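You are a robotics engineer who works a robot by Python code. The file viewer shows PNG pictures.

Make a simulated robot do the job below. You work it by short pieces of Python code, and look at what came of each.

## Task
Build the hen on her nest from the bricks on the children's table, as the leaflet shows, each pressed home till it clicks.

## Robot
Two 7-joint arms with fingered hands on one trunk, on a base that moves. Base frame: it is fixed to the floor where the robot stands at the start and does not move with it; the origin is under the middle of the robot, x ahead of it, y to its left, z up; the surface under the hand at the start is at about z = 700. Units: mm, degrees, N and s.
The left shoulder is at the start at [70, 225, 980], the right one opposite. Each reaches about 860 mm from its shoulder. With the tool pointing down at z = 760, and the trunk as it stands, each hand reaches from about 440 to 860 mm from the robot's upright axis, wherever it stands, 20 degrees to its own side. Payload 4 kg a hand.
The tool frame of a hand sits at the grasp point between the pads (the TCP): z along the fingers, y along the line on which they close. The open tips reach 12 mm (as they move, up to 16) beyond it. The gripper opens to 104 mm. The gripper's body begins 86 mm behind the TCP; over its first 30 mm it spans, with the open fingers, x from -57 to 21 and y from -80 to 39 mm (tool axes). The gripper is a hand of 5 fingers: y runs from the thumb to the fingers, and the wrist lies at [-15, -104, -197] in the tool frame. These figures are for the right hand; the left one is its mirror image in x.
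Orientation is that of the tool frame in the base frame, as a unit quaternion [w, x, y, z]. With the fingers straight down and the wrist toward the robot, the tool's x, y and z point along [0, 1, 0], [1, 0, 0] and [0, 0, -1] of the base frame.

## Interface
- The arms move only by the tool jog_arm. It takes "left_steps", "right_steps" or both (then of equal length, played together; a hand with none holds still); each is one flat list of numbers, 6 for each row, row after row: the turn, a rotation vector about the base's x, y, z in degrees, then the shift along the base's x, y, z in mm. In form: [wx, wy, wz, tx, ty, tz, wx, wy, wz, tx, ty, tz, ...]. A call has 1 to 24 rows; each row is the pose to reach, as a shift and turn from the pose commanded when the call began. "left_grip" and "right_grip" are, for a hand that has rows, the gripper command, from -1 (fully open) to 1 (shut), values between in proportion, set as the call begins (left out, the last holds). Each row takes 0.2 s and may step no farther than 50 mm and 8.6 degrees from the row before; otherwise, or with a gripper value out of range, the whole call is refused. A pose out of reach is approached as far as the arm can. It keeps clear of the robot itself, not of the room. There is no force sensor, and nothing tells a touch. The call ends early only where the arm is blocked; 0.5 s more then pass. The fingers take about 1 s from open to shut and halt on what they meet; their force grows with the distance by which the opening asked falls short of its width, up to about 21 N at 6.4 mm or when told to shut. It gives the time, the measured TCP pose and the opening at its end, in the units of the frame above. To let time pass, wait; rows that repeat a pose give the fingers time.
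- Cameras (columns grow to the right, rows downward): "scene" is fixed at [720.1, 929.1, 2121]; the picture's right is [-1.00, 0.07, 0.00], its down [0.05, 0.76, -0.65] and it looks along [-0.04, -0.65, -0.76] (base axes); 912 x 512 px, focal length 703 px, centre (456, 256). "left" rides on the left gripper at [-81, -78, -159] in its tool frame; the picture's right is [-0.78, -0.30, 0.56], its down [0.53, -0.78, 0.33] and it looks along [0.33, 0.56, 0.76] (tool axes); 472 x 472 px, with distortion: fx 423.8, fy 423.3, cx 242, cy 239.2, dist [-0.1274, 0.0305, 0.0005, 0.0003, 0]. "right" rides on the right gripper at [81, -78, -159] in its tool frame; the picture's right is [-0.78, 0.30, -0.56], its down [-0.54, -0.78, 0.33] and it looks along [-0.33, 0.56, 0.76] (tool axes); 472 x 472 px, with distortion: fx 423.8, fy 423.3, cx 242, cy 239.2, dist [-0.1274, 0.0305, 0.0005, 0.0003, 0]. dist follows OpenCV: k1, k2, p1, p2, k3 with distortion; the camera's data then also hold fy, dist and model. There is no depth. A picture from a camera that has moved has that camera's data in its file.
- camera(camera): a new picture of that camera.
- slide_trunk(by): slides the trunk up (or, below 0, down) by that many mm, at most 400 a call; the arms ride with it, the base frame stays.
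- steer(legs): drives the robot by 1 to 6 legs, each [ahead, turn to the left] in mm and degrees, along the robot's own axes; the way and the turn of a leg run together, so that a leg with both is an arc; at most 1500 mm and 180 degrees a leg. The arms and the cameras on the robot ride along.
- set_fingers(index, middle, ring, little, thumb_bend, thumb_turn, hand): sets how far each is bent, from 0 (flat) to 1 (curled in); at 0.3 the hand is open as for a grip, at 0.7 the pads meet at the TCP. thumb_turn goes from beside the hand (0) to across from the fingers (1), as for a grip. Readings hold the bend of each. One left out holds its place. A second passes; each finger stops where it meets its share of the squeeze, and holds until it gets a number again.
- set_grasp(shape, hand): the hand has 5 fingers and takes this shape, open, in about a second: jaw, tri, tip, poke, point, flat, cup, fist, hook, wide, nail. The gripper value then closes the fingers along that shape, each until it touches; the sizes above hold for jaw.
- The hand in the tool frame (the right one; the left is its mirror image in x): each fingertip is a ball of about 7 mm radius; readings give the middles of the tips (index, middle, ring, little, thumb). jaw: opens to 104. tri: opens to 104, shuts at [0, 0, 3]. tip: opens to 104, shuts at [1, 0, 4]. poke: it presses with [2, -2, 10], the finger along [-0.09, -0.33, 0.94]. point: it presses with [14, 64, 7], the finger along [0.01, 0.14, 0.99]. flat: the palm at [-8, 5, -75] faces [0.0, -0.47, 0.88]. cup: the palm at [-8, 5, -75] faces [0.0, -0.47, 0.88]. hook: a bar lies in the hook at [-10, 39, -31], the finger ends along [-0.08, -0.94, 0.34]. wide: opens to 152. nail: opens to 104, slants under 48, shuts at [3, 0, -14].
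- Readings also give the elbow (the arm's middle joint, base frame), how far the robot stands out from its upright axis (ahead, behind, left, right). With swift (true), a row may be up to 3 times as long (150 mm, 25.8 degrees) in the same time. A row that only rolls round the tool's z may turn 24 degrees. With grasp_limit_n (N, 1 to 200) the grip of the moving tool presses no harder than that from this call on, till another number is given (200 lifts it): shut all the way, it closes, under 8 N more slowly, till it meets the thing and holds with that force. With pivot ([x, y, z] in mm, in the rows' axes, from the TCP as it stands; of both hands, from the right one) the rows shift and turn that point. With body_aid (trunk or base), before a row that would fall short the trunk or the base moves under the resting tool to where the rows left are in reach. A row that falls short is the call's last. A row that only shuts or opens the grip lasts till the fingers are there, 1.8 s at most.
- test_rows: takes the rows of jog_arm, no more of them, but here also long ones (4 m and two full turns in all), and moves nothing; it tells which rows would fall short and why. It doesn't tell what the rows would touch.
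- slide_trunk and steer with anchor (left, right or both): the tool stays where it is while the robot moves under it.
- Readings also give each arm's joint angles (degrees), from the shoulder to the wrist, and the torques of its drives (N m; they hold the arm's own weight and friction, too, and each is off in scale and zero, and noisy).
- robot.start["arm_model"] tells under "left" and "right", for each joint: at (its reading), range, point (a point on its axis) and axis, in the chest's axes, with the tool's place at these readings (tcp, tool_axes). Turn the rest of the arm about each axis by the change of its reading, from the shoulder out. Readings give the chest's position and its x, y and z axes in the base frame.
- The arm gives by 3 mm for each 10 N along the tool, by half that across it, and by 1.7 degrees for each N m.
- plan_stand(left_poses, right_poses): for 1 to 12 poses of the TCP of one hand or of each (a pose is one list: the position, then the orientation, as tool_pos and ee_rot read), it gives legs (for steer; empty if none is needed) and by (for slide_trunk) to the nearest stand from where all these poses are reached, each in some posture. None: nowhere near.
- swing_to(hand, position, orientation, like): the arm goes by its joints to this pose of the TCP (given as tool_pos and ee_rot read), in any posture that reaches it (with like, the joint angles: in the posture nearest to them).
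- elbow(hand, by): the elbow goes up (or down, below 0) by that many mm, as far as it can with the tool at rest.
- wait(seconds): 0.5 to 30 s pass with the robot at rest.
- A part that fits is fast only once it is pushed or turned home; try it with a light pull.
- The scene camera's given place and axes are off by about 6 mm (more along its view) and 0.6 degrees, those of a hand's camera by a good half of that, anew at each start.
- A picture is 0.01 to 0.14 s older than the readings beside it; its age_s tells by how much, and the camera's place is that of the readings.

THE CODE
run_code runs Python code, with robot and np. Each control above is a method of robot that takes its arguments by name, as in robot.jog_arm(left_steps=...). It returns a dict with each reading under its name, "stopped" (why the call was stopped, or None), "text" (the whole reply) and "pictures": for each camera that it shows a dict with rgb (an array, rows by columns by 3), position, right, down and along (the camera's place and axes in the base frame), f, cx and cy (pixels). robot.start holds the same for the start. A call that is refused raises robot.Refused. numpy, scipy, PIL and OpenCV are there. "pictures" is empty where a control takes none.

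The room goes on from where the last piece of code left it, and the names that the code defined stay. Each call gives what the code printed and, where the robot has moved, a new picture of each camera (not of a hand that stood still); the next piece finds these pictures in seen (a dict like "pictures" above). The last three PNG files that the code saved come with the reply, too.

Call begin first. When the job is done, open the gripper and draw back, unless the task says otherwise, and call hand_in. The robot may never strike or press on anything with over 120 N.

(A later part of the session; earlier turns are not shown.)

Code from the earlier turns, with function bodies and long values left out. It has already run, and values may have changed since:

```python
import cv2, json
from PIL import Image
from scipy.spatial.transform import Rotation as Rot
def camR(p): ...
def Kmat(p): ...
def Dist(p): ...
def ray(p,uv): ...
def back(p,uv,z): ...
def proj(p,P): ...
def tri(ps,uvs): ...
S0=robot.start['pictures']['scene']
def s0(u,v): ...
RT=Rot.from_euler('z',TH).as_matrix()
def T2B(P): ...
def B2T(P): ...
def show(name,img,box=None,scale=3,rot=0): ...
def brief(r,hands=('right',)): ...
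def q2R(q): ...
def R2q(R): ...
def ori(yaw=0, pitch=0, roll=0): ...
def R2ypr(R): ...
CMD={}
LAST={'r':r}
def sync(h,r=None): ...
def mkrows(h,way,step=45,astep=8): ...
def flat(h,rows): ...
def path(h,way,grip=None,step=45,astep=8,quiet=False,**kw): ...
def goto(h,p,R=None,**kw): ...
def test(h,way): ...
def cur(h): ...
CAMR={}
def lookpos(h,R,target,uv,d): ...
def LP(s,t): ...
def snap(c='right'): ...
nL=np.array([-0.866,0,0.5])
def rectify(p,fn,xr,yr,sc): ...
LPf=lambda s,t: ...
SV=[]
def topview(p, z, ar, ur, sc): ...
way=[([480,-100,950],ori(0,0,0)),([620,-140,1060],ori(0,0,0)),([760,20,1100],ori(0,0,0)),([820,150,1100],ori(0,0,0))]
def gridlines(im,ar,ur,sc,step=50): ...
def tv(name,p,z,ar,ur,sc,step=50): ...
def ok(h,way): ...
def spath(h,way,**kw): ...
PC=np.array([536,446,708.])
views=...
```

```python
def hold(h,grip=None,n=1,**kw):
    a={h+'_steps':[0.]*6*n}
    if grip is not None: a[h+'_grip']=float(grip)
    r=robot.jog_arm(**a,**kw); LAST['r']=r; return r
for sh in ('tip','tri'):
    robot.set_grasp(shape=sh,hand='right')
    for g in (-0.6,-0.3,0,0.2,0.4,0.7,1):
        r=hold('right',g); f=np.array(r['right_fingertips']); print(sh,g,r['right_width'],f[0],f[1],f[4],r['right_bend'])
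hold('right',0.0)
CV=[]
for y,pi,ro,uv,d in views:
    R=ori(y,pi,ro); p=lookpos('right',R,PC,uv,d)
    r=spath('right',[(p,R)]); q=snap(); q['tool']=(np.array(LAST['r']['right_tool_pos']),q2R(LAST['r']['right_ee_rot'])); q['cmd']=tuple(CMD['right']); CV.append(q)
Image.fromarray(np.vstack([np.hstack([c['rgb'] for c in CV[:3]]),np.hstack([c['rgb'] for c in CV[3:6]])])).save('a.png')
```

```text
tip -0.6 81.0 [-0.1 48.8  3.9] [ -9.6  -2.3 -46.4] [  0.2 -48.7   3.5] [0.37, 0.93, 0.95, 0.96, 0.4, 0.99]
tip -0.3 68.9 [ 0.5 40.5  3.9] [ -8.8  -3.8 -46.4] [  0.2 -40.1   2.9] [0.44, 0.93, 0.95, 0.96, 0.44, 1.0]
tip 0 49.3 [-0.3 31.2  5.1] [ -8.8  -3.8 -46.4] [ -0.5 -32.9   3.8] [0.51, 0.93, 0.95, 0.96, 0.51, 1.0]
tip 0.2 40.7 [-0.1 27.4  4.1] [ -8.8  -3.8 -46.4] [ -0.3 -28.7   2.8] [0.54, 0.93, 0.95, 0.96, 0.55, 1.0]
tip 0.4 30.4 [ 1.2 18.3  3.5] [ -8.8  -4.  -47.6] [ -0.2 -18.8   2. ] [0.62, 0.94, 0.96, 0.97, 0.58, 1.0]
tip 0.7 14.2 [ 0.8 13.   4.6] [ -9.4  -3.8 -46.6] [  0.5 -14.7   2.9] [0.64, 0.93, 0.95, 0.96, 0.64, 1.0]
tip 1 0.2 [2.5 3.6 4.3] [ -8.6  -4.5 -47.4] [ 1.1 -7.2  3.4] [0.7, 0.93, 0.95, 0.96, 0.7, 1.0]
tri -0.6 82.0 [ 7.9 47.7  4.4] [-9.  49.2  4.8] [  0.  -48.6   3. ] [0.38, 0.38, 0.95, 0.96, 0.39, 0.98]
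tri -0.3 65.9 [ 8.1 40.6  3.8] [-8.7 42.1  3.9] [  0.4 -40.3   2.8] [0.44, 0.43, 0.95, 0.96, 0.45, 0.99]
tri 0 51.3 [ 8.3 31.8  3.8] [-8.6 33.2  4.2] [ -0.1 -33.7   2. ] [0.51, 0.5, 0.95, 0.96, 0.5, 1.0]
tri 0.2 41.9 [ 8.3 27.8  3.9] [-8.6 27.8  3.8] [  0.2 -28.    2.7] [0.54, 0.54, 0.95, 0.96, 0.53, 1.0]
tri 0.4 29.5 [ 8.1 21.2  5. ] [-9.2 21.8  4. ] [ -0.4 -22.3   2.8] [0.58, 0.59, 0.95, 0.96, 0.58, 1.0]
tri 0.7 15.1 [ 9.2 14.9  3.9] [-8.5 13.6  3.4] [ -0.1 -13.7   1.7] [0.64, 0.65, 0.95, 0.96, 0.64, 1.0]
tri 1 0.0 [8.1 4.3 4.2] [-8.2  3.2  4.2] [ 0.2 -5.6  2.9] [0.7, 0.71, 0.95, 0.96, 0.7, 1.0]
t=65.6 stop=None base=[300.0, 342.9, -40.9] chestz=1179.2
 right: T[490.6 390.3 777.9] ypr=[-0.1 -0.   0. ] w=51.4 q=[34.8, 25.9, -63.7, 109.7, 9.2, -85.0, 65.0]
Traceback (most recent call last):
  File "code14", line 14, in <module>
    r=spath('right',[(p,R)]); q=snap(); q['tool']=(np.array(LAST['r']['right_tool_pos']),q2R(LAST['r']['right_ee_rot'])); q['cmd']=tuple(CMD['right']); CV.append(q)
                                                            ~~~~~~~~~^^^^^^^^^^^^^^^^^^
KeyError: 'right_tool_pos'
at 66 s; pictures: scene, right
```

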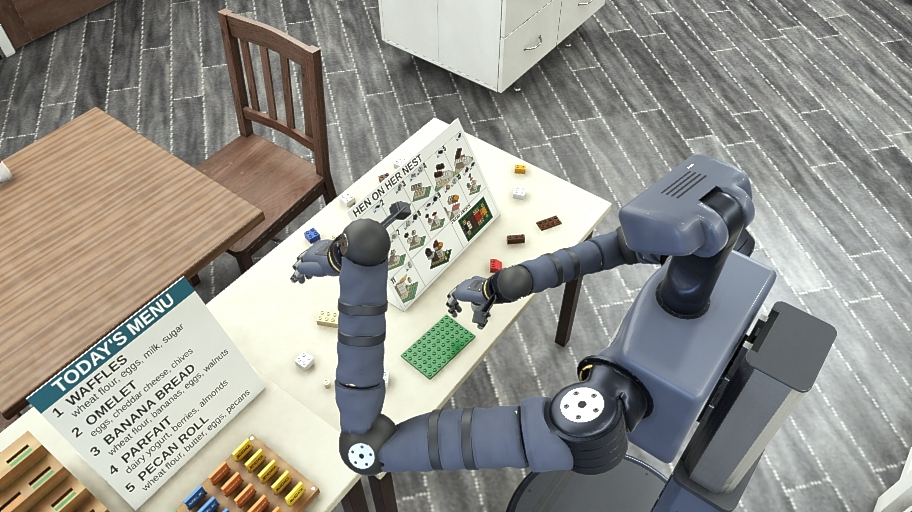

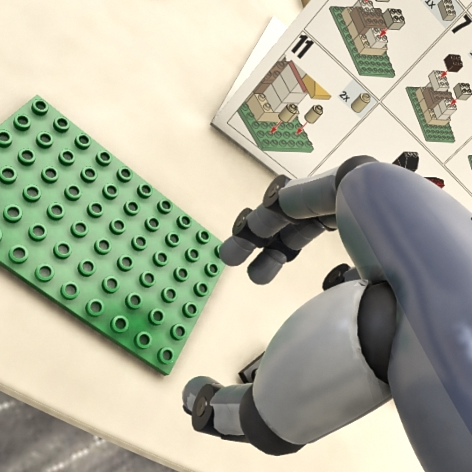

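```python
LAST['r']=r
def snap(c='right'):
    q=robot.camera(camera=c)['pictures'][c]
    if c!='scene':
        rr=LAST['r']; q['tool']=(np.array(rr[c+'_tool_pos']),q2R(rr[c+'_ee_rot'])); q['cmd']=(CMD[c][0].copy(),CMD[c][1].copy()); q['hand']=c
        q['tips']=np.array(rr[c+'_fingertips']); q['w']=rr[c+'_width']
    return q
CV=[]
for y,pi,ro,uv,d in views:
    R=ori(y,pi,ro); p=lookpos('right',R,PC,uv,d)
    r=spath('right',[(p,R)]); q=snap(); CV.append(q)
    print('  ',q['tool'][0]-q['cmd'][0], q['tool'][1].T@(q['position']-q['tool'][0]), np.degrees(Rot.from_matrix(q['cmd'][1].T@camR(q)@CAMR['right'].T).as_rotvec()))
Image.fromarray(np.vstack([np.hstack([c['rgb'] for c in CV[1:4]]),np.hstack([c['rgb'] for c in CV[4:7]])])).save('a.png')
```

```text
t=66.0 stop=None base=[300.0, 342.9, -40.9] chestz=1179.2
 right: T[490.8 390.8 777.5] ypr=[-0.1 -0.   0. ] w=51.4 q=[34.7, 25.9, -63.7, 109.6, 9.2, -84.9, 65.0]
   [-0.59  1.35  0.21] [  82.24  -78.16 -161.1 ] [-0.06 -0.02 -0.03]
t=67.1 stop=None base=[300.0, 342.9, -40.9] chestz=1179.2
 right: T[515.2 366.8 781.5] ypr=[ 20.3 -10.1  -0.1] w=51.4 q=[42.7, 29.9, -61.8, 100.9, 34.5, -75.5, 38.4]
   [-1.81 -1.4   1.95] [  82.74  -78.87 -159.12] [ 0.18 -0.03 -0.35]
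t=68.4 stop=None base=[300.0, 342.9, -40.9] chestz=1179.2
 right: T[558.2 388.4 766.7] ypr=[44.9 -9.7 -0.2] w=51.4 q=[48.9, 25.3, -64.3, 84.5, 50.7, -63.8, 5.4]
   [-0.15  1.34  1.77] [  81.08  -78.73 -158.61] [-0.31 -0.    0.  ]
t=69.6 stop=None base=[300.0, 342.9, -40.9] chestz=1179.5
 right: T[579.9 391.4 771.4] ypr=[69.8 -0.2 -0.3] w=51.4 q=[50.7, 25.6, -62.6, 74.9, 75.0, -56.2, -35.9]
   [-0.24  1.47  1.17] [  80.73  -77.73 -160.06] [ 0.2  -0.16 -0.1 ]
t=70.7 stop=None base=[300.0, 342.9, -40.9] chestz=1179.5
 right: T[611.4 365.8 787.2] ypr=[ 90.2 -10.   -0.4] w=51.4 q=[60.8, 17.1, -64.9, 55.3, 82.3, -72.2, -62.4]
   [-0.84  0.28  0.88] [  81.24  -79.15 -160.31] [ 0.02 -0.25 -0.26]
t=72.9 stop=None base=[300.0, 342.9, -40.9] chestz=1178.8
 right: T[506.4 319.  768.2] ypr=[ 30.  -14.7  14.8] w=51.4 q=[44.7, 40.0, -62.0, 93.7, 62.9, -62.6, 20.4]
   [-1.12 -0.16  1.84] [  82.64  -77.59 -159.45] [-0.25 -0.07 -0.  ]
t=74.4 stop=None base=[300.0, 342.9, -40.9] chestz=1179.7
 right: T[519.7 430.2 794.7] ypr=[  9.7   5.3 -15. ] w=51.4 q=[45.9, 17.0, -76.6, 101.4, 4.4, -89.8, 59.9]
   [-0.54 -0.35  1.08] [  82.64  -81.32 -157.49] [-0.15  0.01  0.12]
at 74 s; pictures: scene, right, a.png
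```

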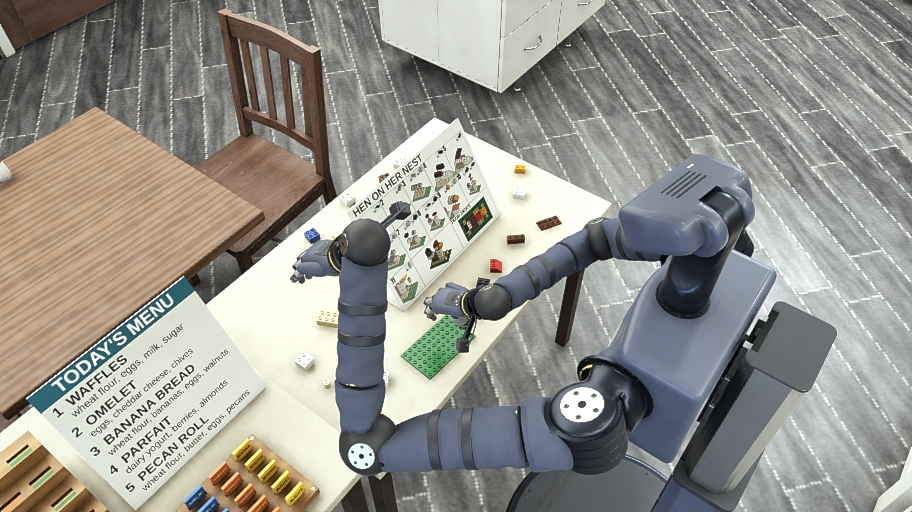

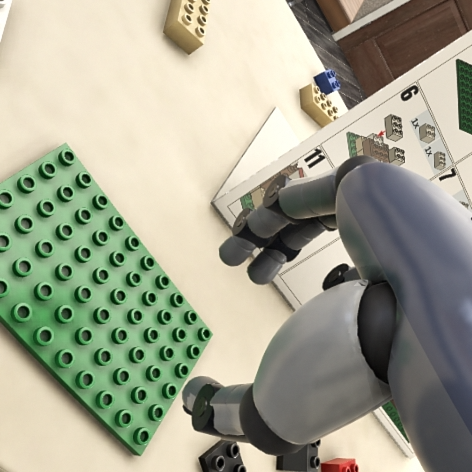

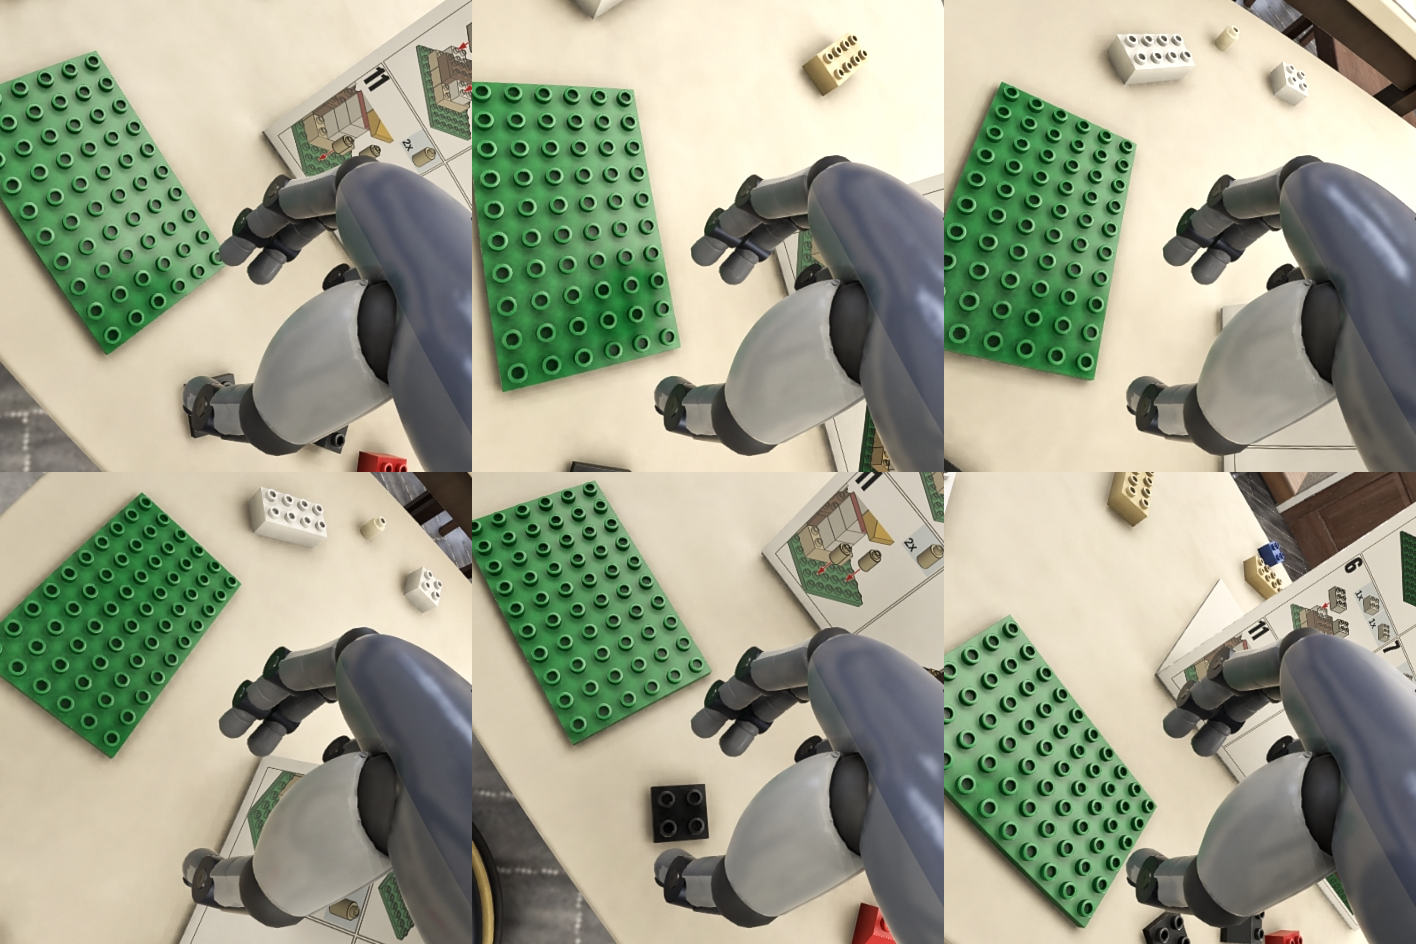

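```python
a=tv(None,CV[2],711,(470,610),(350,545),5,20); b=tv(None,CV[4],711,(470,610),(350,545),5,20)
Image.fromarray(np.vstack([a,b])).save('a.png')
show('b.png',CV[3],box=(140,0,400,130),scale=5)
```

```text
at 74 s; pictures: a.png, b.png
```

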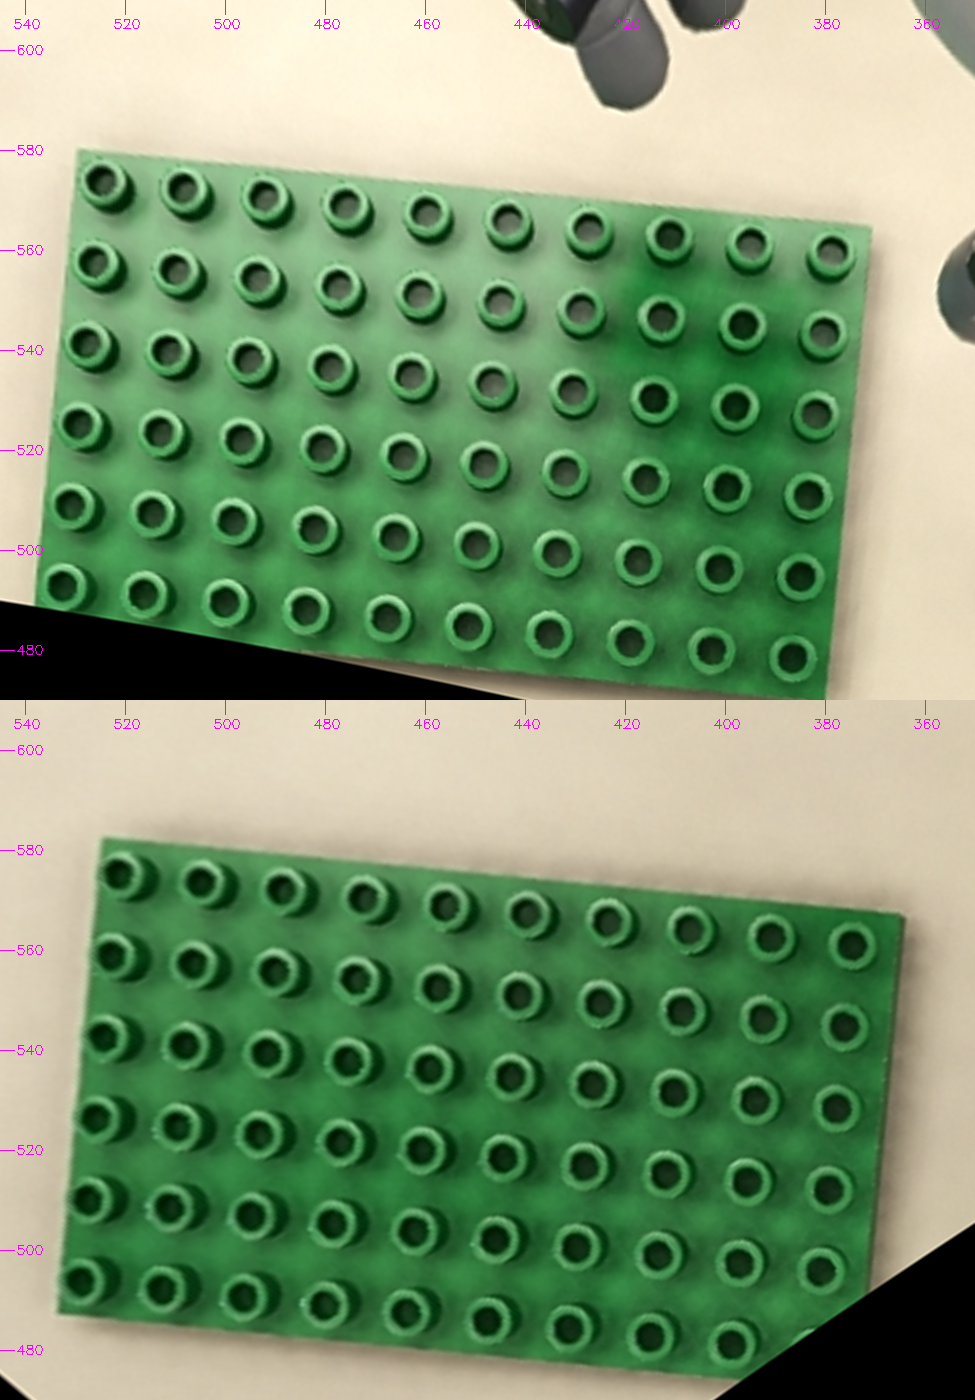

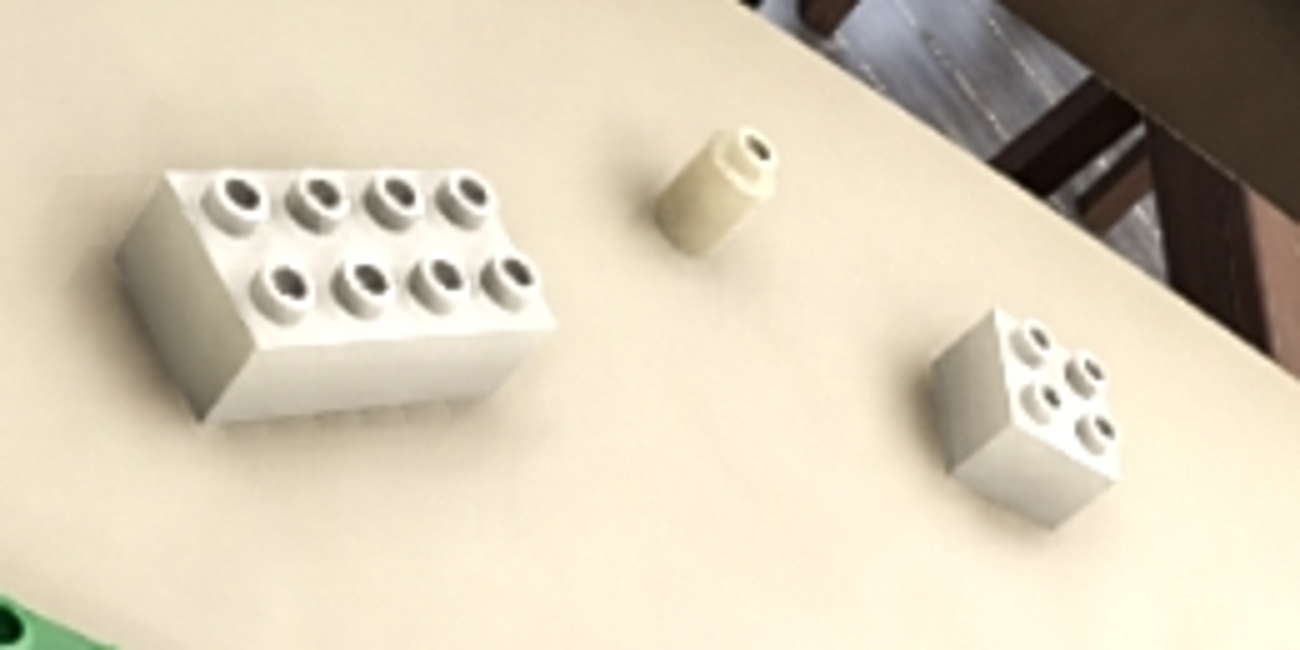

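```python
from scipy.optimize import least_squares
from scipy.ndimage import map_coordinates, gaussian_filter
def projT(p,P): return proj(p,T2B(P))
def chan(p,mode='g'):
    key='_ch'+mode
    if key not in p:
        a=p['rgb'].astype(float)
        p[key]={'g':a[...,1],'r':a[...,0],'y':a@[0.3,0.59,0.11],'m':a.max(2)}[mode]
    return p[key]
def samp(img,uv): return map_coordinates(img,[uv[:,1],uv[:,0]],order=1,mode='nearest')
ANG=np.linspace(0,2*np.pi,32,endpoint=False); CS=np.c_[np.cos(ANG),np.sin(ANG)]
RH=2.7
def find_stud(p,P,Rm=np.eye(3),search=3.0,mode='y'):
    # P stud top centre (table frame); returns pixel centre, quality
    img=chan(p,mode)
    uv0=projT(p,P)[0]
    if not(4<uv0[0]<467 and 4<uv0[1]<467): return None
    J=np.c_[(projT(p,P+Rm[:,0])[0]-projT(p,P-Rm[:,0])[0])/2,(projT(p,P+Rm[:,1])[0]-projT(p,P-Rm[:,1])[0])/2]
    g=np.arange(-search,search+0.01,0.25); G=np.array(np.meshgrid(g,g)).reshape(2,-1).T
    G=G[np.hypot(*G.T)<=search+0.01]
    def ring(C,r): 
        Q=(C[:,None,:]+r*CS[None]).reshape(-1,2)
        return samp(img,uv0+Q@J.T).reshape(len(C),-1)
    o=ring(G,RH+0.8); i=ring(G,RH-0.8)
    d=(o-i)/(o+i+20)
    sc=d.mean(1)-0.7*d.std(1)
    k=sc.argmax(); c=G[k].copy()
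    rs=np.arange(RH-1.3,RH+1.31,0.1)
    for it in range(3):
        prof=np.array([ring(c[None],r)[0] for r in rs])
        gr=np.gradient(gaussian_filter(prof,(1.5,0)),axis=0); gr=np.clip(gr,0,None)**2
        w=gr.sum(0); re=(gr*rs[:,None]).sum(0)/(w+1e-9)
        W=np.minimum(np.sqrt(w/(np.median(w)+1e-9)),1)
        A=np.c_[CS,np.ones(32)]
        for _ in range(3):
            s=np.linalg.lstsq(A*W[:,None],re*W,rcond=None)[0]; e=re-A@s
            W=np.minimum(np.sqrt(w/(np.median(w)+1e-9)),1)/np.sqrt(1+(e/0.25)**2)
        c+=s[:2]*1.15
    uv=uv0+J@c
    if not(5<uv[0]<466 and 5<uv[1]<466): return None
    return dict(uv=uv,score=sc[k],r=s[2],rms=float(np.sqrt(np.mean(e**2))),shift=c)
def plate_studs(pose,pitch=16.):
    a,u,z,yaw=pose
    ij=np.array([(i,j) for i in range(10) for j in range(6)],float)
    L=np.c_[(ij[:,1]-2.5)*pitch,-(ij[:,0]-4.5)*pitch,np.zeros(60)]
    return L@Rot.from_euler('z',yaw,degrees=True).as_matrix().T+[a,u,z]
PP=[526,452,711,-5.3]
OBS=[]
for q in CV:
    P=plate_studs(PP); o=[]
    ds=[find_stud(q,X,search=6,mode='g') for X in P]
    sh=np.median([d['shift'] for d in ds if d],axis=0)
    for k,X in enumerate(P):
        d=find_stud(q,X+[sh[0],sh[1],0],search=2,mode='g')
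        if d and d['score']>0.1 and d['rms']<0.25: o.append((k,d['uv'],d['r']))
    OBS.append(o); print(len(o),sh,np.mean([x[2] for x in o]))
def setcam(q,c,Rc):
    n=dict(q); n['position']=c; n['right'],n['down'],n['along']=Rc.T; return n
def corr(q,x):  # mount correction in camera axes
    Rc=camR(q); U,_,Vt=np.linalg.svd(Rc); Rc=U@Vt
    return setcam(q,np.array(q['position'])+Rc@x[:3],Rc@Rot.from_rotvec(np.radians(x[3:6])).as_matrix())
def res(x):
    out=[]; P=plate_studs(x[6:10],x[10])
    for n,(q,o) in enumerate(zip(CV,OBS)):
        d=x[11+6*n:17+6*n]
        c=corr(corr(q,d),x[:6])
        out+=list(((projT(c,P[[k for k,_,_ in o]])-np.array([u for _,u,_ in o]))/0.2).ravel())
        out+=list(d[:3]/0.8)+list(d[3:]/0.15)
    out+=list(x[:3]/3)+list(x[3:6]/0.4)
    return np.array(out)
x0=np.r_[np.zeros(6),PP,16,np.zeros(6*len(CV))]
s=least_squares(res,x0,loss='soft_l1'); print(s.x[:11],np.sqrt(np.mean(s.fun**2))*0.2); print(s.x[11:].reshape(-1,6))
print(np.sqrt(np.diag(np.linalg.inv(s.jac.T@s.jac)))[:11])
```

```text
numpy/_core/fromnumeric.py:3860: RuntimeWarning: Mean of empty slice.
  return _methods._mean(a, axis=axis, dtype=dtype,
numpy/_core/_methods.py:144: RuntimeWarning: invalid value encountered in scalar divide
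  ret = ret.dtype.type(ret / rcount)
0 [-2.72  5.62] nan
49 [0.47 5.03] 3.0223005644466814
59 [0.27 3.65] 3.0198656033637117
57 [0.64 1.49] 2.9860969491613294
59 [ 1.41 -0.13] 2.9979118886109597
0 [-0.64  2.65] nan
54 [-1.41  7.07] 2.9168265280677863
Traceback (most recent call last):
  File "code17", line 73, in <module>
    s=least_squares(res,x0,loss='soft_l1'); print(s.x[:11],np.sqrt(np.mean(s.fun**2))*0.2); print(s.x[11:].reshape(-1,6))
  File "code17", line 68, in res
    out+=list(((projT(c,P[[k for k,_,_ in o]])-np.array([u for _,u,_ in o]))/0.2).ravel())
                ~~~~~~~~~~~~~~~~~~~~~~~~~~~~~~^~~~~~~~~~~~~~~~~~~~~~~~~~~~~
ValueError: operands could not be broadcast together with shapes (0,2) (0,)
at 74 s; pictures: none, as the robot has not moved
```

```python
RH=3.0
CS12=np.c_[np.cos(np.arange(12)*np.pi/6),np.sin(np.arange(12)*np.pi/6),np.zeros(12)]
def ringscore(p,P,mode='y',Rm=np.eye(3)):
    img=chan(p,mode); P=np.asarray(P).reshape(-1,3); C=CS12@Rm.T
    uo=projT(p,(P[:,None]+C[None]*(RH+0.8)).reshape(-1,3)); ui=projT(p,(P[:,None]+C[None]*(RH-0.9)).reshape(-1,3))
    o=samp(img,uo).reshape(len(P),-1); i=samp(img,ui).reshape(len(P),-1)
    d=(o-i)/(o+i+20)
    ins=((uo>0)&(uo<471)).all(1).reshape(len(P),-1).all(1)
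    return np.clip(d.mean(1)-0.7*d.std(1),0,None)*ins
def coarse(p,P,rng=10,st=1.0,mode='y',yaws=(0,),Rm=np.eye(3)):
    g=np.arange(-rng,rng+0.01,st); G=np.array(np.meshgrid(g,g,[0])).reshape(3,-1).T@Rm.T
    c=P.mean(0); best=(-1,)
    for y in yaws:
        Q=(P-c)@Rot.from_rotvec(Rm[:,2]*np.radians(y)).as_matrix().T+c
        sc=ringscore(p,(G[:,None]+Q[None]).reshape(-1,3),mode,Rm).reshape(len(G),-1)
        sc=np.sqrt(sc).mean(1)
        k=sc.argmax()
        if sc[k]>best[0]: best=(sc[k],G[k],y,Q+G[k])
    return best
OBS=[]
for q in CV:
    b=coarse(q,plate_studs([526,455,709,-5.3]),rng=8,mode='g'); o=[]
    for k,X in enumerate(b[3]):
        d=find_stud(q,X,search=2,mode='g')
        if d and d['score']>0.1 and d['rms']<0.25: o.append((k,d['uv'],d['r']))
    OBS.append(o); print(len(o),b[:3],np.mean([x[2] for x in o]))
s=least_squares(res,x0,loss='soft_l1'); print(s.x[:11],np.sqrt(np.mean(s.fun**2))*0.2); print(s.x[11:].reshape(-1,6))
print(np.sqrt(np.diag(np.linalg.inv(s.jac.T@s.jac)))[:11])
```

```text
49 (np.float64(0.1843456231725115), array([5., 5., 0.]), 0) 3.0173284337584887
38 (np.float64(0.13789831044666592), array([3., 5., 0.]), 0) 3.0561084085370678
53 (np.float64(0.18176099603683696), array([1., 2., 0.]), 0) 3.0508585166403583
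57 (np.float64(0.2467302160796832), array([1., 0., 0.]), 0) 3.0176523818932877
52 (np.float64(0.18679617879539492), array([ 2., -1.,  0.]), 0) 3.0344646808995748
41 (np.float64(0.16796057092629688), array([3., 8., 0.]), 0) 3.0090593822040774
54 (np.float64(0.49451753731125225), array([0., 3., 0.]), 0) 2.95265730171775
[  4.77  -0.73   6.3    0.03  -0.11   0.08 532.32 455.05 711.9   -5.49  16.06] 0.056830324025792335
[[-0.5   0.51 -0.04 -0.03 -0.07  0.03]
 [-0.39 -0.27  0.41 -0.01  0.05 -0.03]
 [ 0.19 -0.15 -0.29  0.02 -0.01 -0.13]
 [ 0.02  0.18 -0.27 -0.09 -0.04  0.17]
 [-0.19 -0.26  1.13  0.04  0.01 -0.05]
 [ 0.29  0.99 -0.52 -0.01  0.05 -0.02]
 [ 1.17 -0.99  0.18  0.06  0.    0.08]]
[1.56 1.04 3.66 0.15 0.09 0.22 0.81 0.73 2.3  0.27 0.23]
at 74 s; pictures: none, as the robot has not moved
```

```python
views2=[(0,-25,0,(120,230),280),(40,-20,30,(120,200),290),(50,20,20,(130,300),300),(60,10,-25,(110,230),300),(20,25,-20,(130,330),330),(80,-25,-15,(110,200),300)]
HB=np.array([[x,y,z] for x in(-58,24) for y in(-68,74) for z in(-129,11)]+[[81,-78,-159],[-15,-104,-197]],float)
def clear(p,R):
    B=np.array(p)+B2T(HB@R.T); d=((B-LP(0,0))@nL); d[B[:,1]>440]=999
    return round(d.min(),1),round(B[:,2].min(),1)
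W=[]
for y,pi,ro,uv,d in views2:
    R=ori(y,pi,ro); p=lookpos('right',R,PC,uv,d); print(p,clear(p,R),ok('right',[(p,R)])); W.append((p,R))
print(ok('right',W))
```

```text
[524.44 392.07 809.22] (np.float64(98.8), np.float64(768.0)) True
[559.04 335.93 774.74] (np.float64(23.7), np.float64(713.2)) True
[543.01 361.5  793.83] (np.float64(70.1), np.float64(742.2)) True
[502.21 373.38 816.56] (np.float64(136.6), np.float64(785.0)) True
[448.43 463.18 826.36] (np.float64(199.2), np.float64(780.8)) True
[572.31 419.17 842.17] (np.float64(123.6), np.float64(795.6)) True
True
at 74 s; pictures: scene
```

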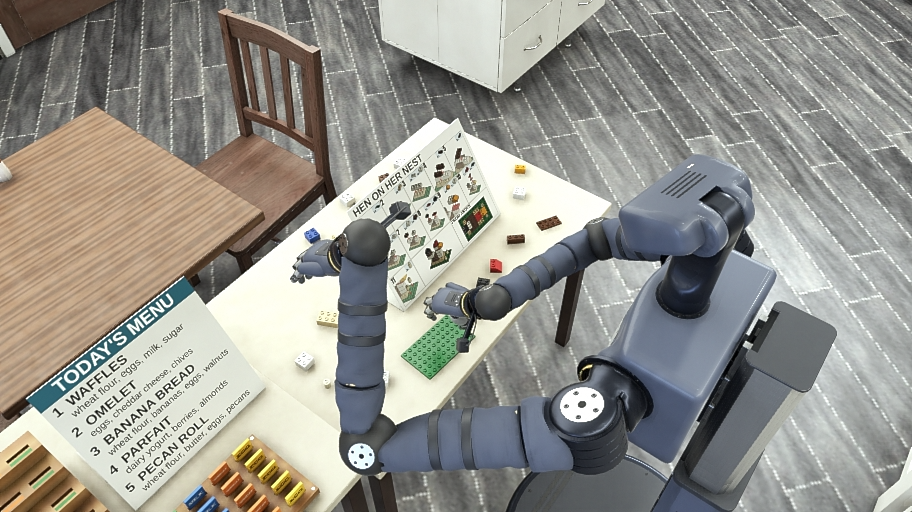

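```python
R=ori(40,-20,30); W[1]=(lookpos('right',R,PC,(120,200),340),R); print(clear(*W[1]))
XC=s.x[:6].copy(); PPz=s.x[6:10].copy()
def plate_obs(q,pose,rng=4):
    b=coarse(q,plate_studs(pose),rng=rng,mode='g'); o=[]
    for k,X in enumerate(b[3]):
        d=find_stud(q,X,search=1.5,mode='g')
        if d and d['score']>0.08 and d['rms']<0.25: o.append((k,d['uv'],d['r']))
    return o
for w in W:
    spath('right',[w],quiet=True); q=snap(); CV.append(q); OBS.append(plate_obs(corr(q,XC),PPz,6)); print(len(OBS[-1]))
for n in range(7): OBS[n]=plate_obs(corr(CV[n],XC),PPz)
def res2(x): return res(np.r_[x[:10],16,x[10:]])
s=least_squares(res2,np.r_[XC,PPz,np.zeros(6*len(CV))],loss='soft_l1'); print(s.x[:10],np.sqrt(np.mean(s.fun**2))*0.2); print(s.x[10:].reshape(-1,6).std(0))
print(np.sqrt(np.diag(np.linalg.inv(s.jac.T@s.jac)))[:10])
sf=least_squares(res,np.r_[XC,PPz,16,np.zeros(6*len(CV))],loss='soft_l1'); print(sf.x[:11])
XC=s.x[:6].copy(); PPz=s.x[6:10].copy()
# true camera pose in commanded tool frame / measured tool frame
for n,q in enumerate(CV):
    c=corr(corr(q,s.x[10+6*n:16+6*n]),XC)
    print(q['cmd'][1].T@(c['position']-q['cmd'][0]), q['tool'][1].T@(c['position']-q['tool'][0]), np.degrees(Rot.from_matrix(q['cmd'][1].T@camR(c)@CAMR['right'].T).as_rotvec()))
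```

```text
(np.float64(43.3), np.float64(758.2))
53
60
59
60
60
54
[  3.52  -0.57   7.53  -0.04  -0.08   0.21 531.77 454.92 710.87  -5.66] 0.06140145933110056
[0.54 0.56 0.68 0.09 0.06 0.06]
[0.62 0.57 0.7  0.08 0.06 0.09 0.55 0.55 0.78 0.11]
[  3.07  -0.58   9.09  -0.05  -0.08   0.22 531.81 454.8  710.95  -5.68  15.9 ]
[  77.8   -74.56 -157.12] [  77.07  -73.32 -156.91] [-0.    0.19  0.16]
[  75.91  -74.52 -156.43] [  77.89  -72.92 -154.73] [ 0.16  0.09 -0.2 ]
[  78.06  -74.19 -156.22] [  76.08  -73.11 -155.15] [-0.29  0.13  0.05]
[  78.39  -70.96 -157.6 ] [  76.03  -72.35 -156.5 ] [0.24 0.09 0.24]
[  78.29  -72.89 -155.97] [  76.58  -72.2  -155.69] [ 0.01 -0.09 -0.16]
[  77.54  -75.28 -156.53] [  76.95  -72.88 -155.68] [-0.3   0.05  0.17]
[  76.88  -74.89 -155.32] [  77.16  -74.69 -154.69] [-0.18  0.2   0.31]
[  76.62  -74.98 -156.52] [  75.9   -73.19 -155.41] [0.04 0.42 0.15]
[  77.95  -75.24 -157.04] [  76.68  -74.31 -154.7 ] [-0.1   0.39 -0.02]
[  80.34  -72.3  -156.96] [  77.09  -72.03 -154.42] [ 0.12 -0.36  0.23]
[  77.41  -72.71 -157.42] [  76.93  -72.16 -155.61] [0.19 0.01 0.23]
[  74.56  -73.26 -157.44] [  77.08  -72.77 -157.3 ] [-0.13  0.41 -0.02]
[  77.04  -75.21 -156.93] [  77.51  -73.71 -155.82] [-0.12  0.23 -0.34]
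at 85 s; pictures: scene, right
```

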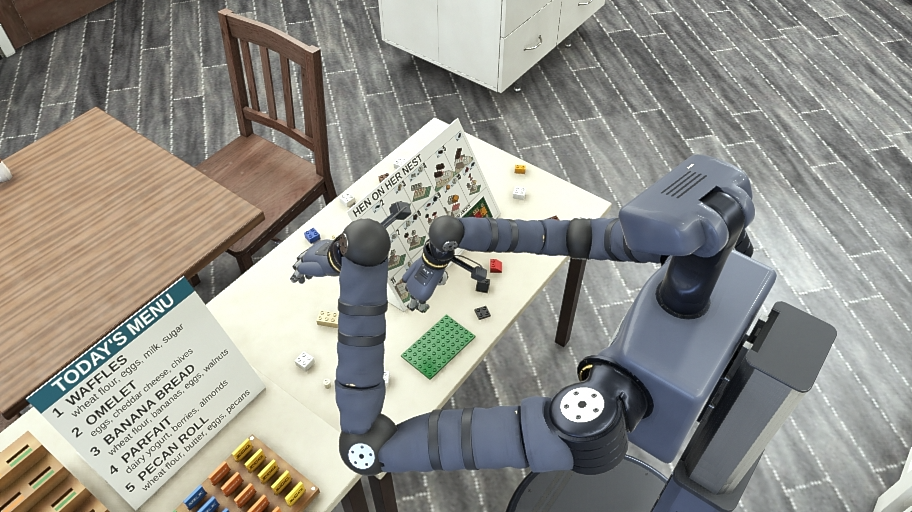

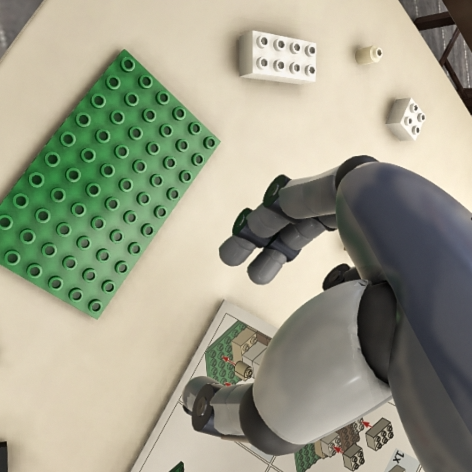

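```python
A_=[];B_=[]
for n,q in enumerate(CV):
    c=corr(corr(q,s.x[10+6*n:16+6*n]),XC)
    A_.append(q['tool'][1].T@(c['position']-q['tool'][0])); B_.append(q['tool'][1].T@camR(c))
CP=np.mean(A_,0); U,_,Vt=np.linalg.svd(np.mean(B_,0)); CR=U@Vt
print(CP,CR)
def cal(q):
    # calibrated right camera; mean of the two readings
    c=corr(q,XC)
    if 'tool' in q:
        p2=q['tool'][0]+q['tool'][1]@CP; R2=q['tool'][1]@CR
        U,_,Vt=np.linalg.svd(camR(c)+R2); c=setcam(q,(c['position']+p2)/2,U@Vt)
    return c
def toolof(c):
    Rt=camR(c)@CR.T; return B2T(c['position']-Rt@CP),Rt
def draw(q,polys,box=None,scale=3,circ=[]):
    box=box or (0,0,472,472)
    im=np.array(Image.fromarray(q['rgb']).crop(box).resize((int((box[2]-box[0])*scale),int((box[3]-box[1])*scale)),Image.BICUBIC))
    for P,col in polys:
        uv=(projT(q,P)+0.5-box[:2])*scale-0.5
        cv2.polylines(im,[np.round(uv*16).astype(np.int32)],False,col,1,cv2.LINE_AA,4)
    return im
def tipcircles(q,r=7):
    p,Rt=toolof(q); out=[]
    for k in (0,1,4):
        X=p+B2T(Rt@q['tips'][k]); d=T2B(X)-q['position']; d/=np.linalg.norm(d); e1=np.cross(d,[0,0,1]); e1/=np.linalg.norm(e1); e2=np.cross(d,e1)
        t=np.linspace(0,2*np.pi,33); out.append((X+B2T(r*(np.outer(np.cos(t),e1)+np.outer(np.sin(t),e2))),(255,0,255)))
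    return out
q=cal(CV[-1]); Image.fromarray(draw(q,tipcircles(q),(160,200,320,450),3)).save('a.png')
Sx=S0
for n,uv in dict(cabA=(385,42),cabB=(500,92),cabC=(606,5),cabfoot=(518,90),leg=(562,343),white=(880,500)).items(): print(n,B2T(back(Sx,uv,0)[0]),B2T(back(Sx,uv,80)[0]))
print('chair top',B2T(back(Sx,(222,12),900)[0]),B2T(back(Sx,(318,50),900)[0]))
fl=gridlines(topview(S0,0,(-800,2000),(-1800,1200),0.35),(-800,2000),(-1800,1200),0.35,200); Image.fromarray(fl).save('b.png')
```

```text
[  76.84  -73.05 -155.59] [[-0.78 -0.53 -0.33]
 [ 0.29 -0.78  0.55]
 [-0.55  0.33  0.76]]
cabA [ 2246.35 -1288.99     0.  ] [ 2159.52 -1196.08    80.  ]
cabB [ 1497.6  -1289.69     0.  ] [ 1439.01 -1196.76    80.  ]
cabC [ 1472.74 -2335.53     0.  ] [ 1415.09 -2203.16    80.  ]
cabfoot [ 1434.65 -1356.88     0.  ] [ 1378.43 -1261.41    80.  ]
leg [ 479.73 -188.58    0.  ] [ 459.53 -137.18   80.  ]
white [-599.4  -274.19    0.  ] [-578.9  -219.57   80.  ]
chair top [1810.94  -60.67  900.  ] [1405.97  -88.08  900.  ]
at 85 s; pictures: a.png, b.png
```

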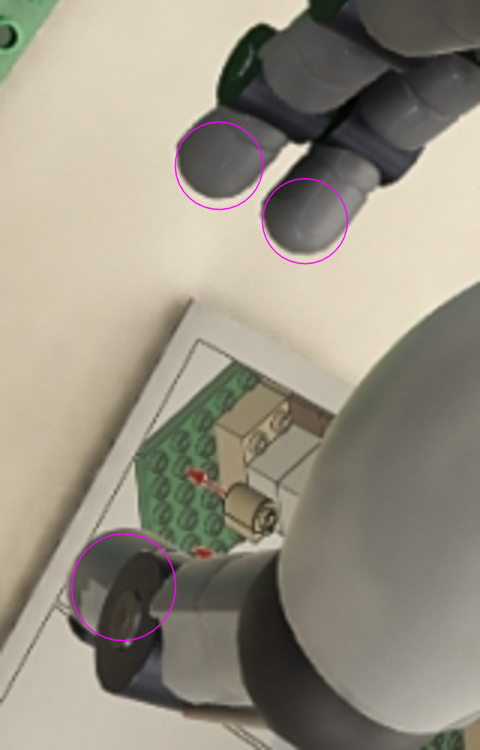

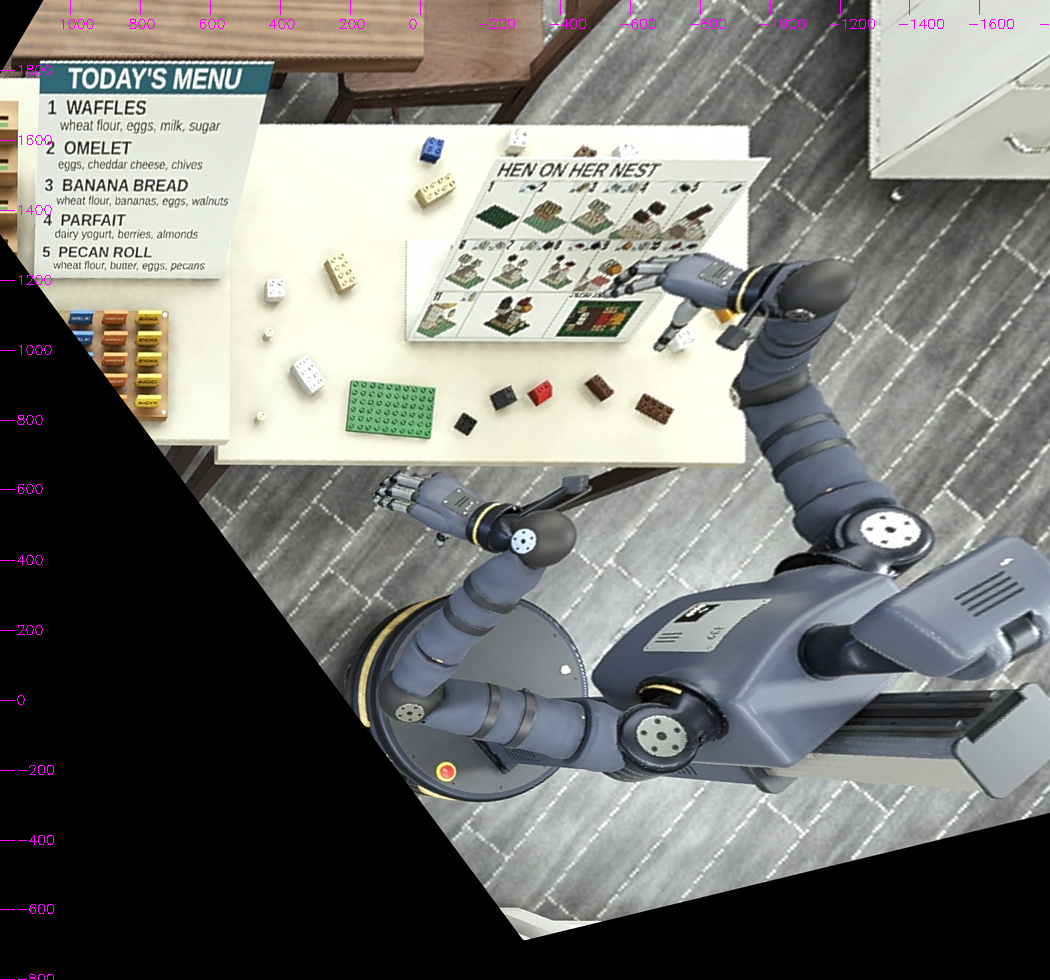

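```python
PITCH=16.0; BH=19.2; PH=6.4; SH=4.5; ZT=700.0
def mkpart(ni,nj,h,mode='y',rows=None,round_=False):
    ii=range(ni) if rows is None else rows
    st=np.array([[(j-(nj-1)/2)*PITCH,-(i-(ni-1)/2)*PITCH,h+SH] for i in ii for j in range(nj)])
    return dict(ni=ni,nj=nj,h=h,studs=st,mode=mode,rows=rows,round=round_)
PARTS=dict(tan=mkpart(2,4,BH),w22=mkpart(2,2,BH),w24=mkpart(4,2,BH),w23=mkpart(3,2,BH),b13=mkpart(3,1,BH,'r'),bpl=mkpart(2,4,PH,'r'),b22=mkpart(2,2,BH,'r'),
 kslope=mkpart(2,2,BH,'y',[0]),rpl=mkpart(3,2,PH,'r'),oslope=mkpart(2,2,BH,'r',[0]),kpl=mkpart(2,2,PH,'y'),rslope=mkpart(2,2,BH,'r',[1]),egg=mkpart(1,1,BH,'y',round_=True),base=mkpart(10,6,PH,'g'))
def Rz(y): return Rot.from_euler('z',y,degrees=True).as_matrix()
def xf(pose,P): return np.asarray(P)@pose[1].T+pose[0]
def mul(A,B): return (A[0]+A[1]@B[0],A[1]@B[1])
def inv(A): return (-A[1].T@A[0],A[1].T)
def ypr(Rm): return Rot.from_matrix(Rm).as_euler('ZYX',degrees=True)
def pstr(A): return f"{np.round(A[0],2)} ypr{np.round(ypr(A[1]),2)}"
def edges(part):
    x=part['nj']*8-0.1;y=part['ni']*8-0.1;h=part['h']; E=[]
    t=np.linspace(0,2*np.pi,25)
    if part['round']:
        for z in (0,h): E.append(np.c_[x*np.cos(t),x*np.sin(t),np.full(25,z)])
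    elif part['rows'] is None:
        for z in (0,h): E.append(np.array([[x,y,z],[x,-y,z],[-x,-y,z],[-x,y,z],[x,y,z]]))
        for sx in(-1,1):
            for sy in(-1,1): E.append(np.array([[sx*x,sy*y,0],[sx*x,sy*y,h]]))
    else:
        sg=1 if part['rows']==[0] else -1
        prof=[(sg*y,0),(sg*y,h),(0,h),(-sg*y,SLIP),(-sg*y,0),(sg*y,0)]
        for sx in(-1,1): E.append(np.array([[sx*x,a,b] for a,b in prof]))
        for a,b in prof[:5]: E.append(np.array([[-x,a,b],[x,a,b]]))
    for s_ in part['studs']: E.append(s_+np.c_[RH*np.cos(t),RH*np.sin(t),0*t])
    return E
SLIP=5.0
def wire(part,pose,col=(255,0,255)):
    out=[]
    for e in edges(part):
        if len(e)<10: e=np.vstack([np.linspace(e[k],e[k+1],5) for k in range(len(e)-1)])
        out.append((xf(pose,e),col))
    return out
def detect(q,part,pose,search=1.5,minscore=0.04,skip=(),maxrms=0.3):
    o=[]
    for k,X in enumerate(xf(pose,part['studs'])):
        if k in skip: continue
        d=find_stud(q,X,pose[1],search,part['mode'])
        if d and d['score']>minscore and d['rms']<maxrms and abs(d['r']-RH)<0.45: o.append((k,d['uv']))
    return o
def fitpose(q,part,pose,o,sig=(30,30,0.01,0.01,0.01,30)):
    L=part['studs'][[k for k,_ in o]]; UV=np.array([u for _,u in o]); sig=np.array(sig,float)
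    mk=lambda x:(pose[0]+x[:3],Rot.from_rotvec(np.radians(x[3:])).as_matrix()@pose[1])
    f=lambda x:np.r_[((projT(q,xf(mk(x),L))-UV)/0.12).ravel(),x/sig]
    s_=least_squares(f,np.zeros(6),loss='soft_l1',f_scale=2,x_scale=np.minimum(sig,1))
    return mk(s_.x),float(np.sqrt(np.mean(s_.fun[:-6]**2))*0.12)
def locate(q,name,a,u,yaw=None,rng=12,z=ZT,yr=8,verbose=True):
    part=PARTS[name]
    if yaw is None: yaw=0; yaws=np.arange(0,360 if part['rows'] else 180,4.)
    else: yaws=np.arange(-yr,yr+0.1,2.)
    if part['round']: yaws=[0]
    pose=(np.array([a,u,z],float),Rz(yaw)); P=xf(pose,part['studs'])
    b=coarse(q,P,rng=rng,mode=part['mode'],yaws=yaws)
    Rm=Rz(yaw+b[2]); pose=(b[3].mean(0)-Rm@part['studs'].mean(0),Rm)
    for it in range(2):
        o=detect(q,part,pose,search=2 if it==0 else 1)
        if not o: print('no studs found',b[:3]); return pose
        pose,e=fitpose(q,part,pose,o)
    if verbose: print(name,pstr(pose),f'n={len(o)}/{len(P)} rms={e:.2f} sc={b[0]:.2f}')
    return pose
def toolT(q):
    p,Rt=toolof(q); return (p,RT.T@Rt)
def drive(legs,**kw):
    r=robot.steer(legs=legs,**kw); LAST['r']=r; sync('left',r); sync('right',r)
    b=r['robot x, y, heading']; print('stop',r['stopped'],'base T',B2T([b[0],b[1],0])[:2],'hd',round(b[2]+40.5,2)); return r
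PLATE=(np.array([PPz[0],PPz[1],ZT]),Rz(PPz[3]))
spath('right',[([560,430,900],ori(20,0,0))])
drive([[100,0]])
way=[([740,490,800],ori(25,0,0))]
print(clear(*way[0]))
spath('right',way); q=cal(snap())
bp=locate(q,'tan',795,550,rng=20)
Image.fromarray(draw(q,wire(PARTS['tan'],bp),scale=2)).save('a.png')
```

```text
t=87.1 stop=None base=[300.0, 342.9, -40.9] chestz=1180.5
 right: T[559.1 429.7 901. ] ypr=[19.9 -0.   0. ] w=51.4 q=[40.6, 11.6, -41.4, 103.1, 21.2, -90.8, 27.4]
stop None base T [101.01 456.07] hd -0.5
(np.float64(8.8), np.float64(789.0))
t=90.8 stop=None base=[373.0, 281.2, -41.0] chestz=1179.6
 right: T[739.7 487.9 799.2] ypr=[24.8 -0.   0. ] w=51.4 q=[46.2, 1.6, -48.0, 67.6, 22.0, -64.5, 19.5]
tan [786.66 551.24 700.  ] ypr[25.54 -0.   -0.  ] n=8/8 rms=0.05 sc=0.51
at 91 s; pictures: scene, right, left, a.png
```

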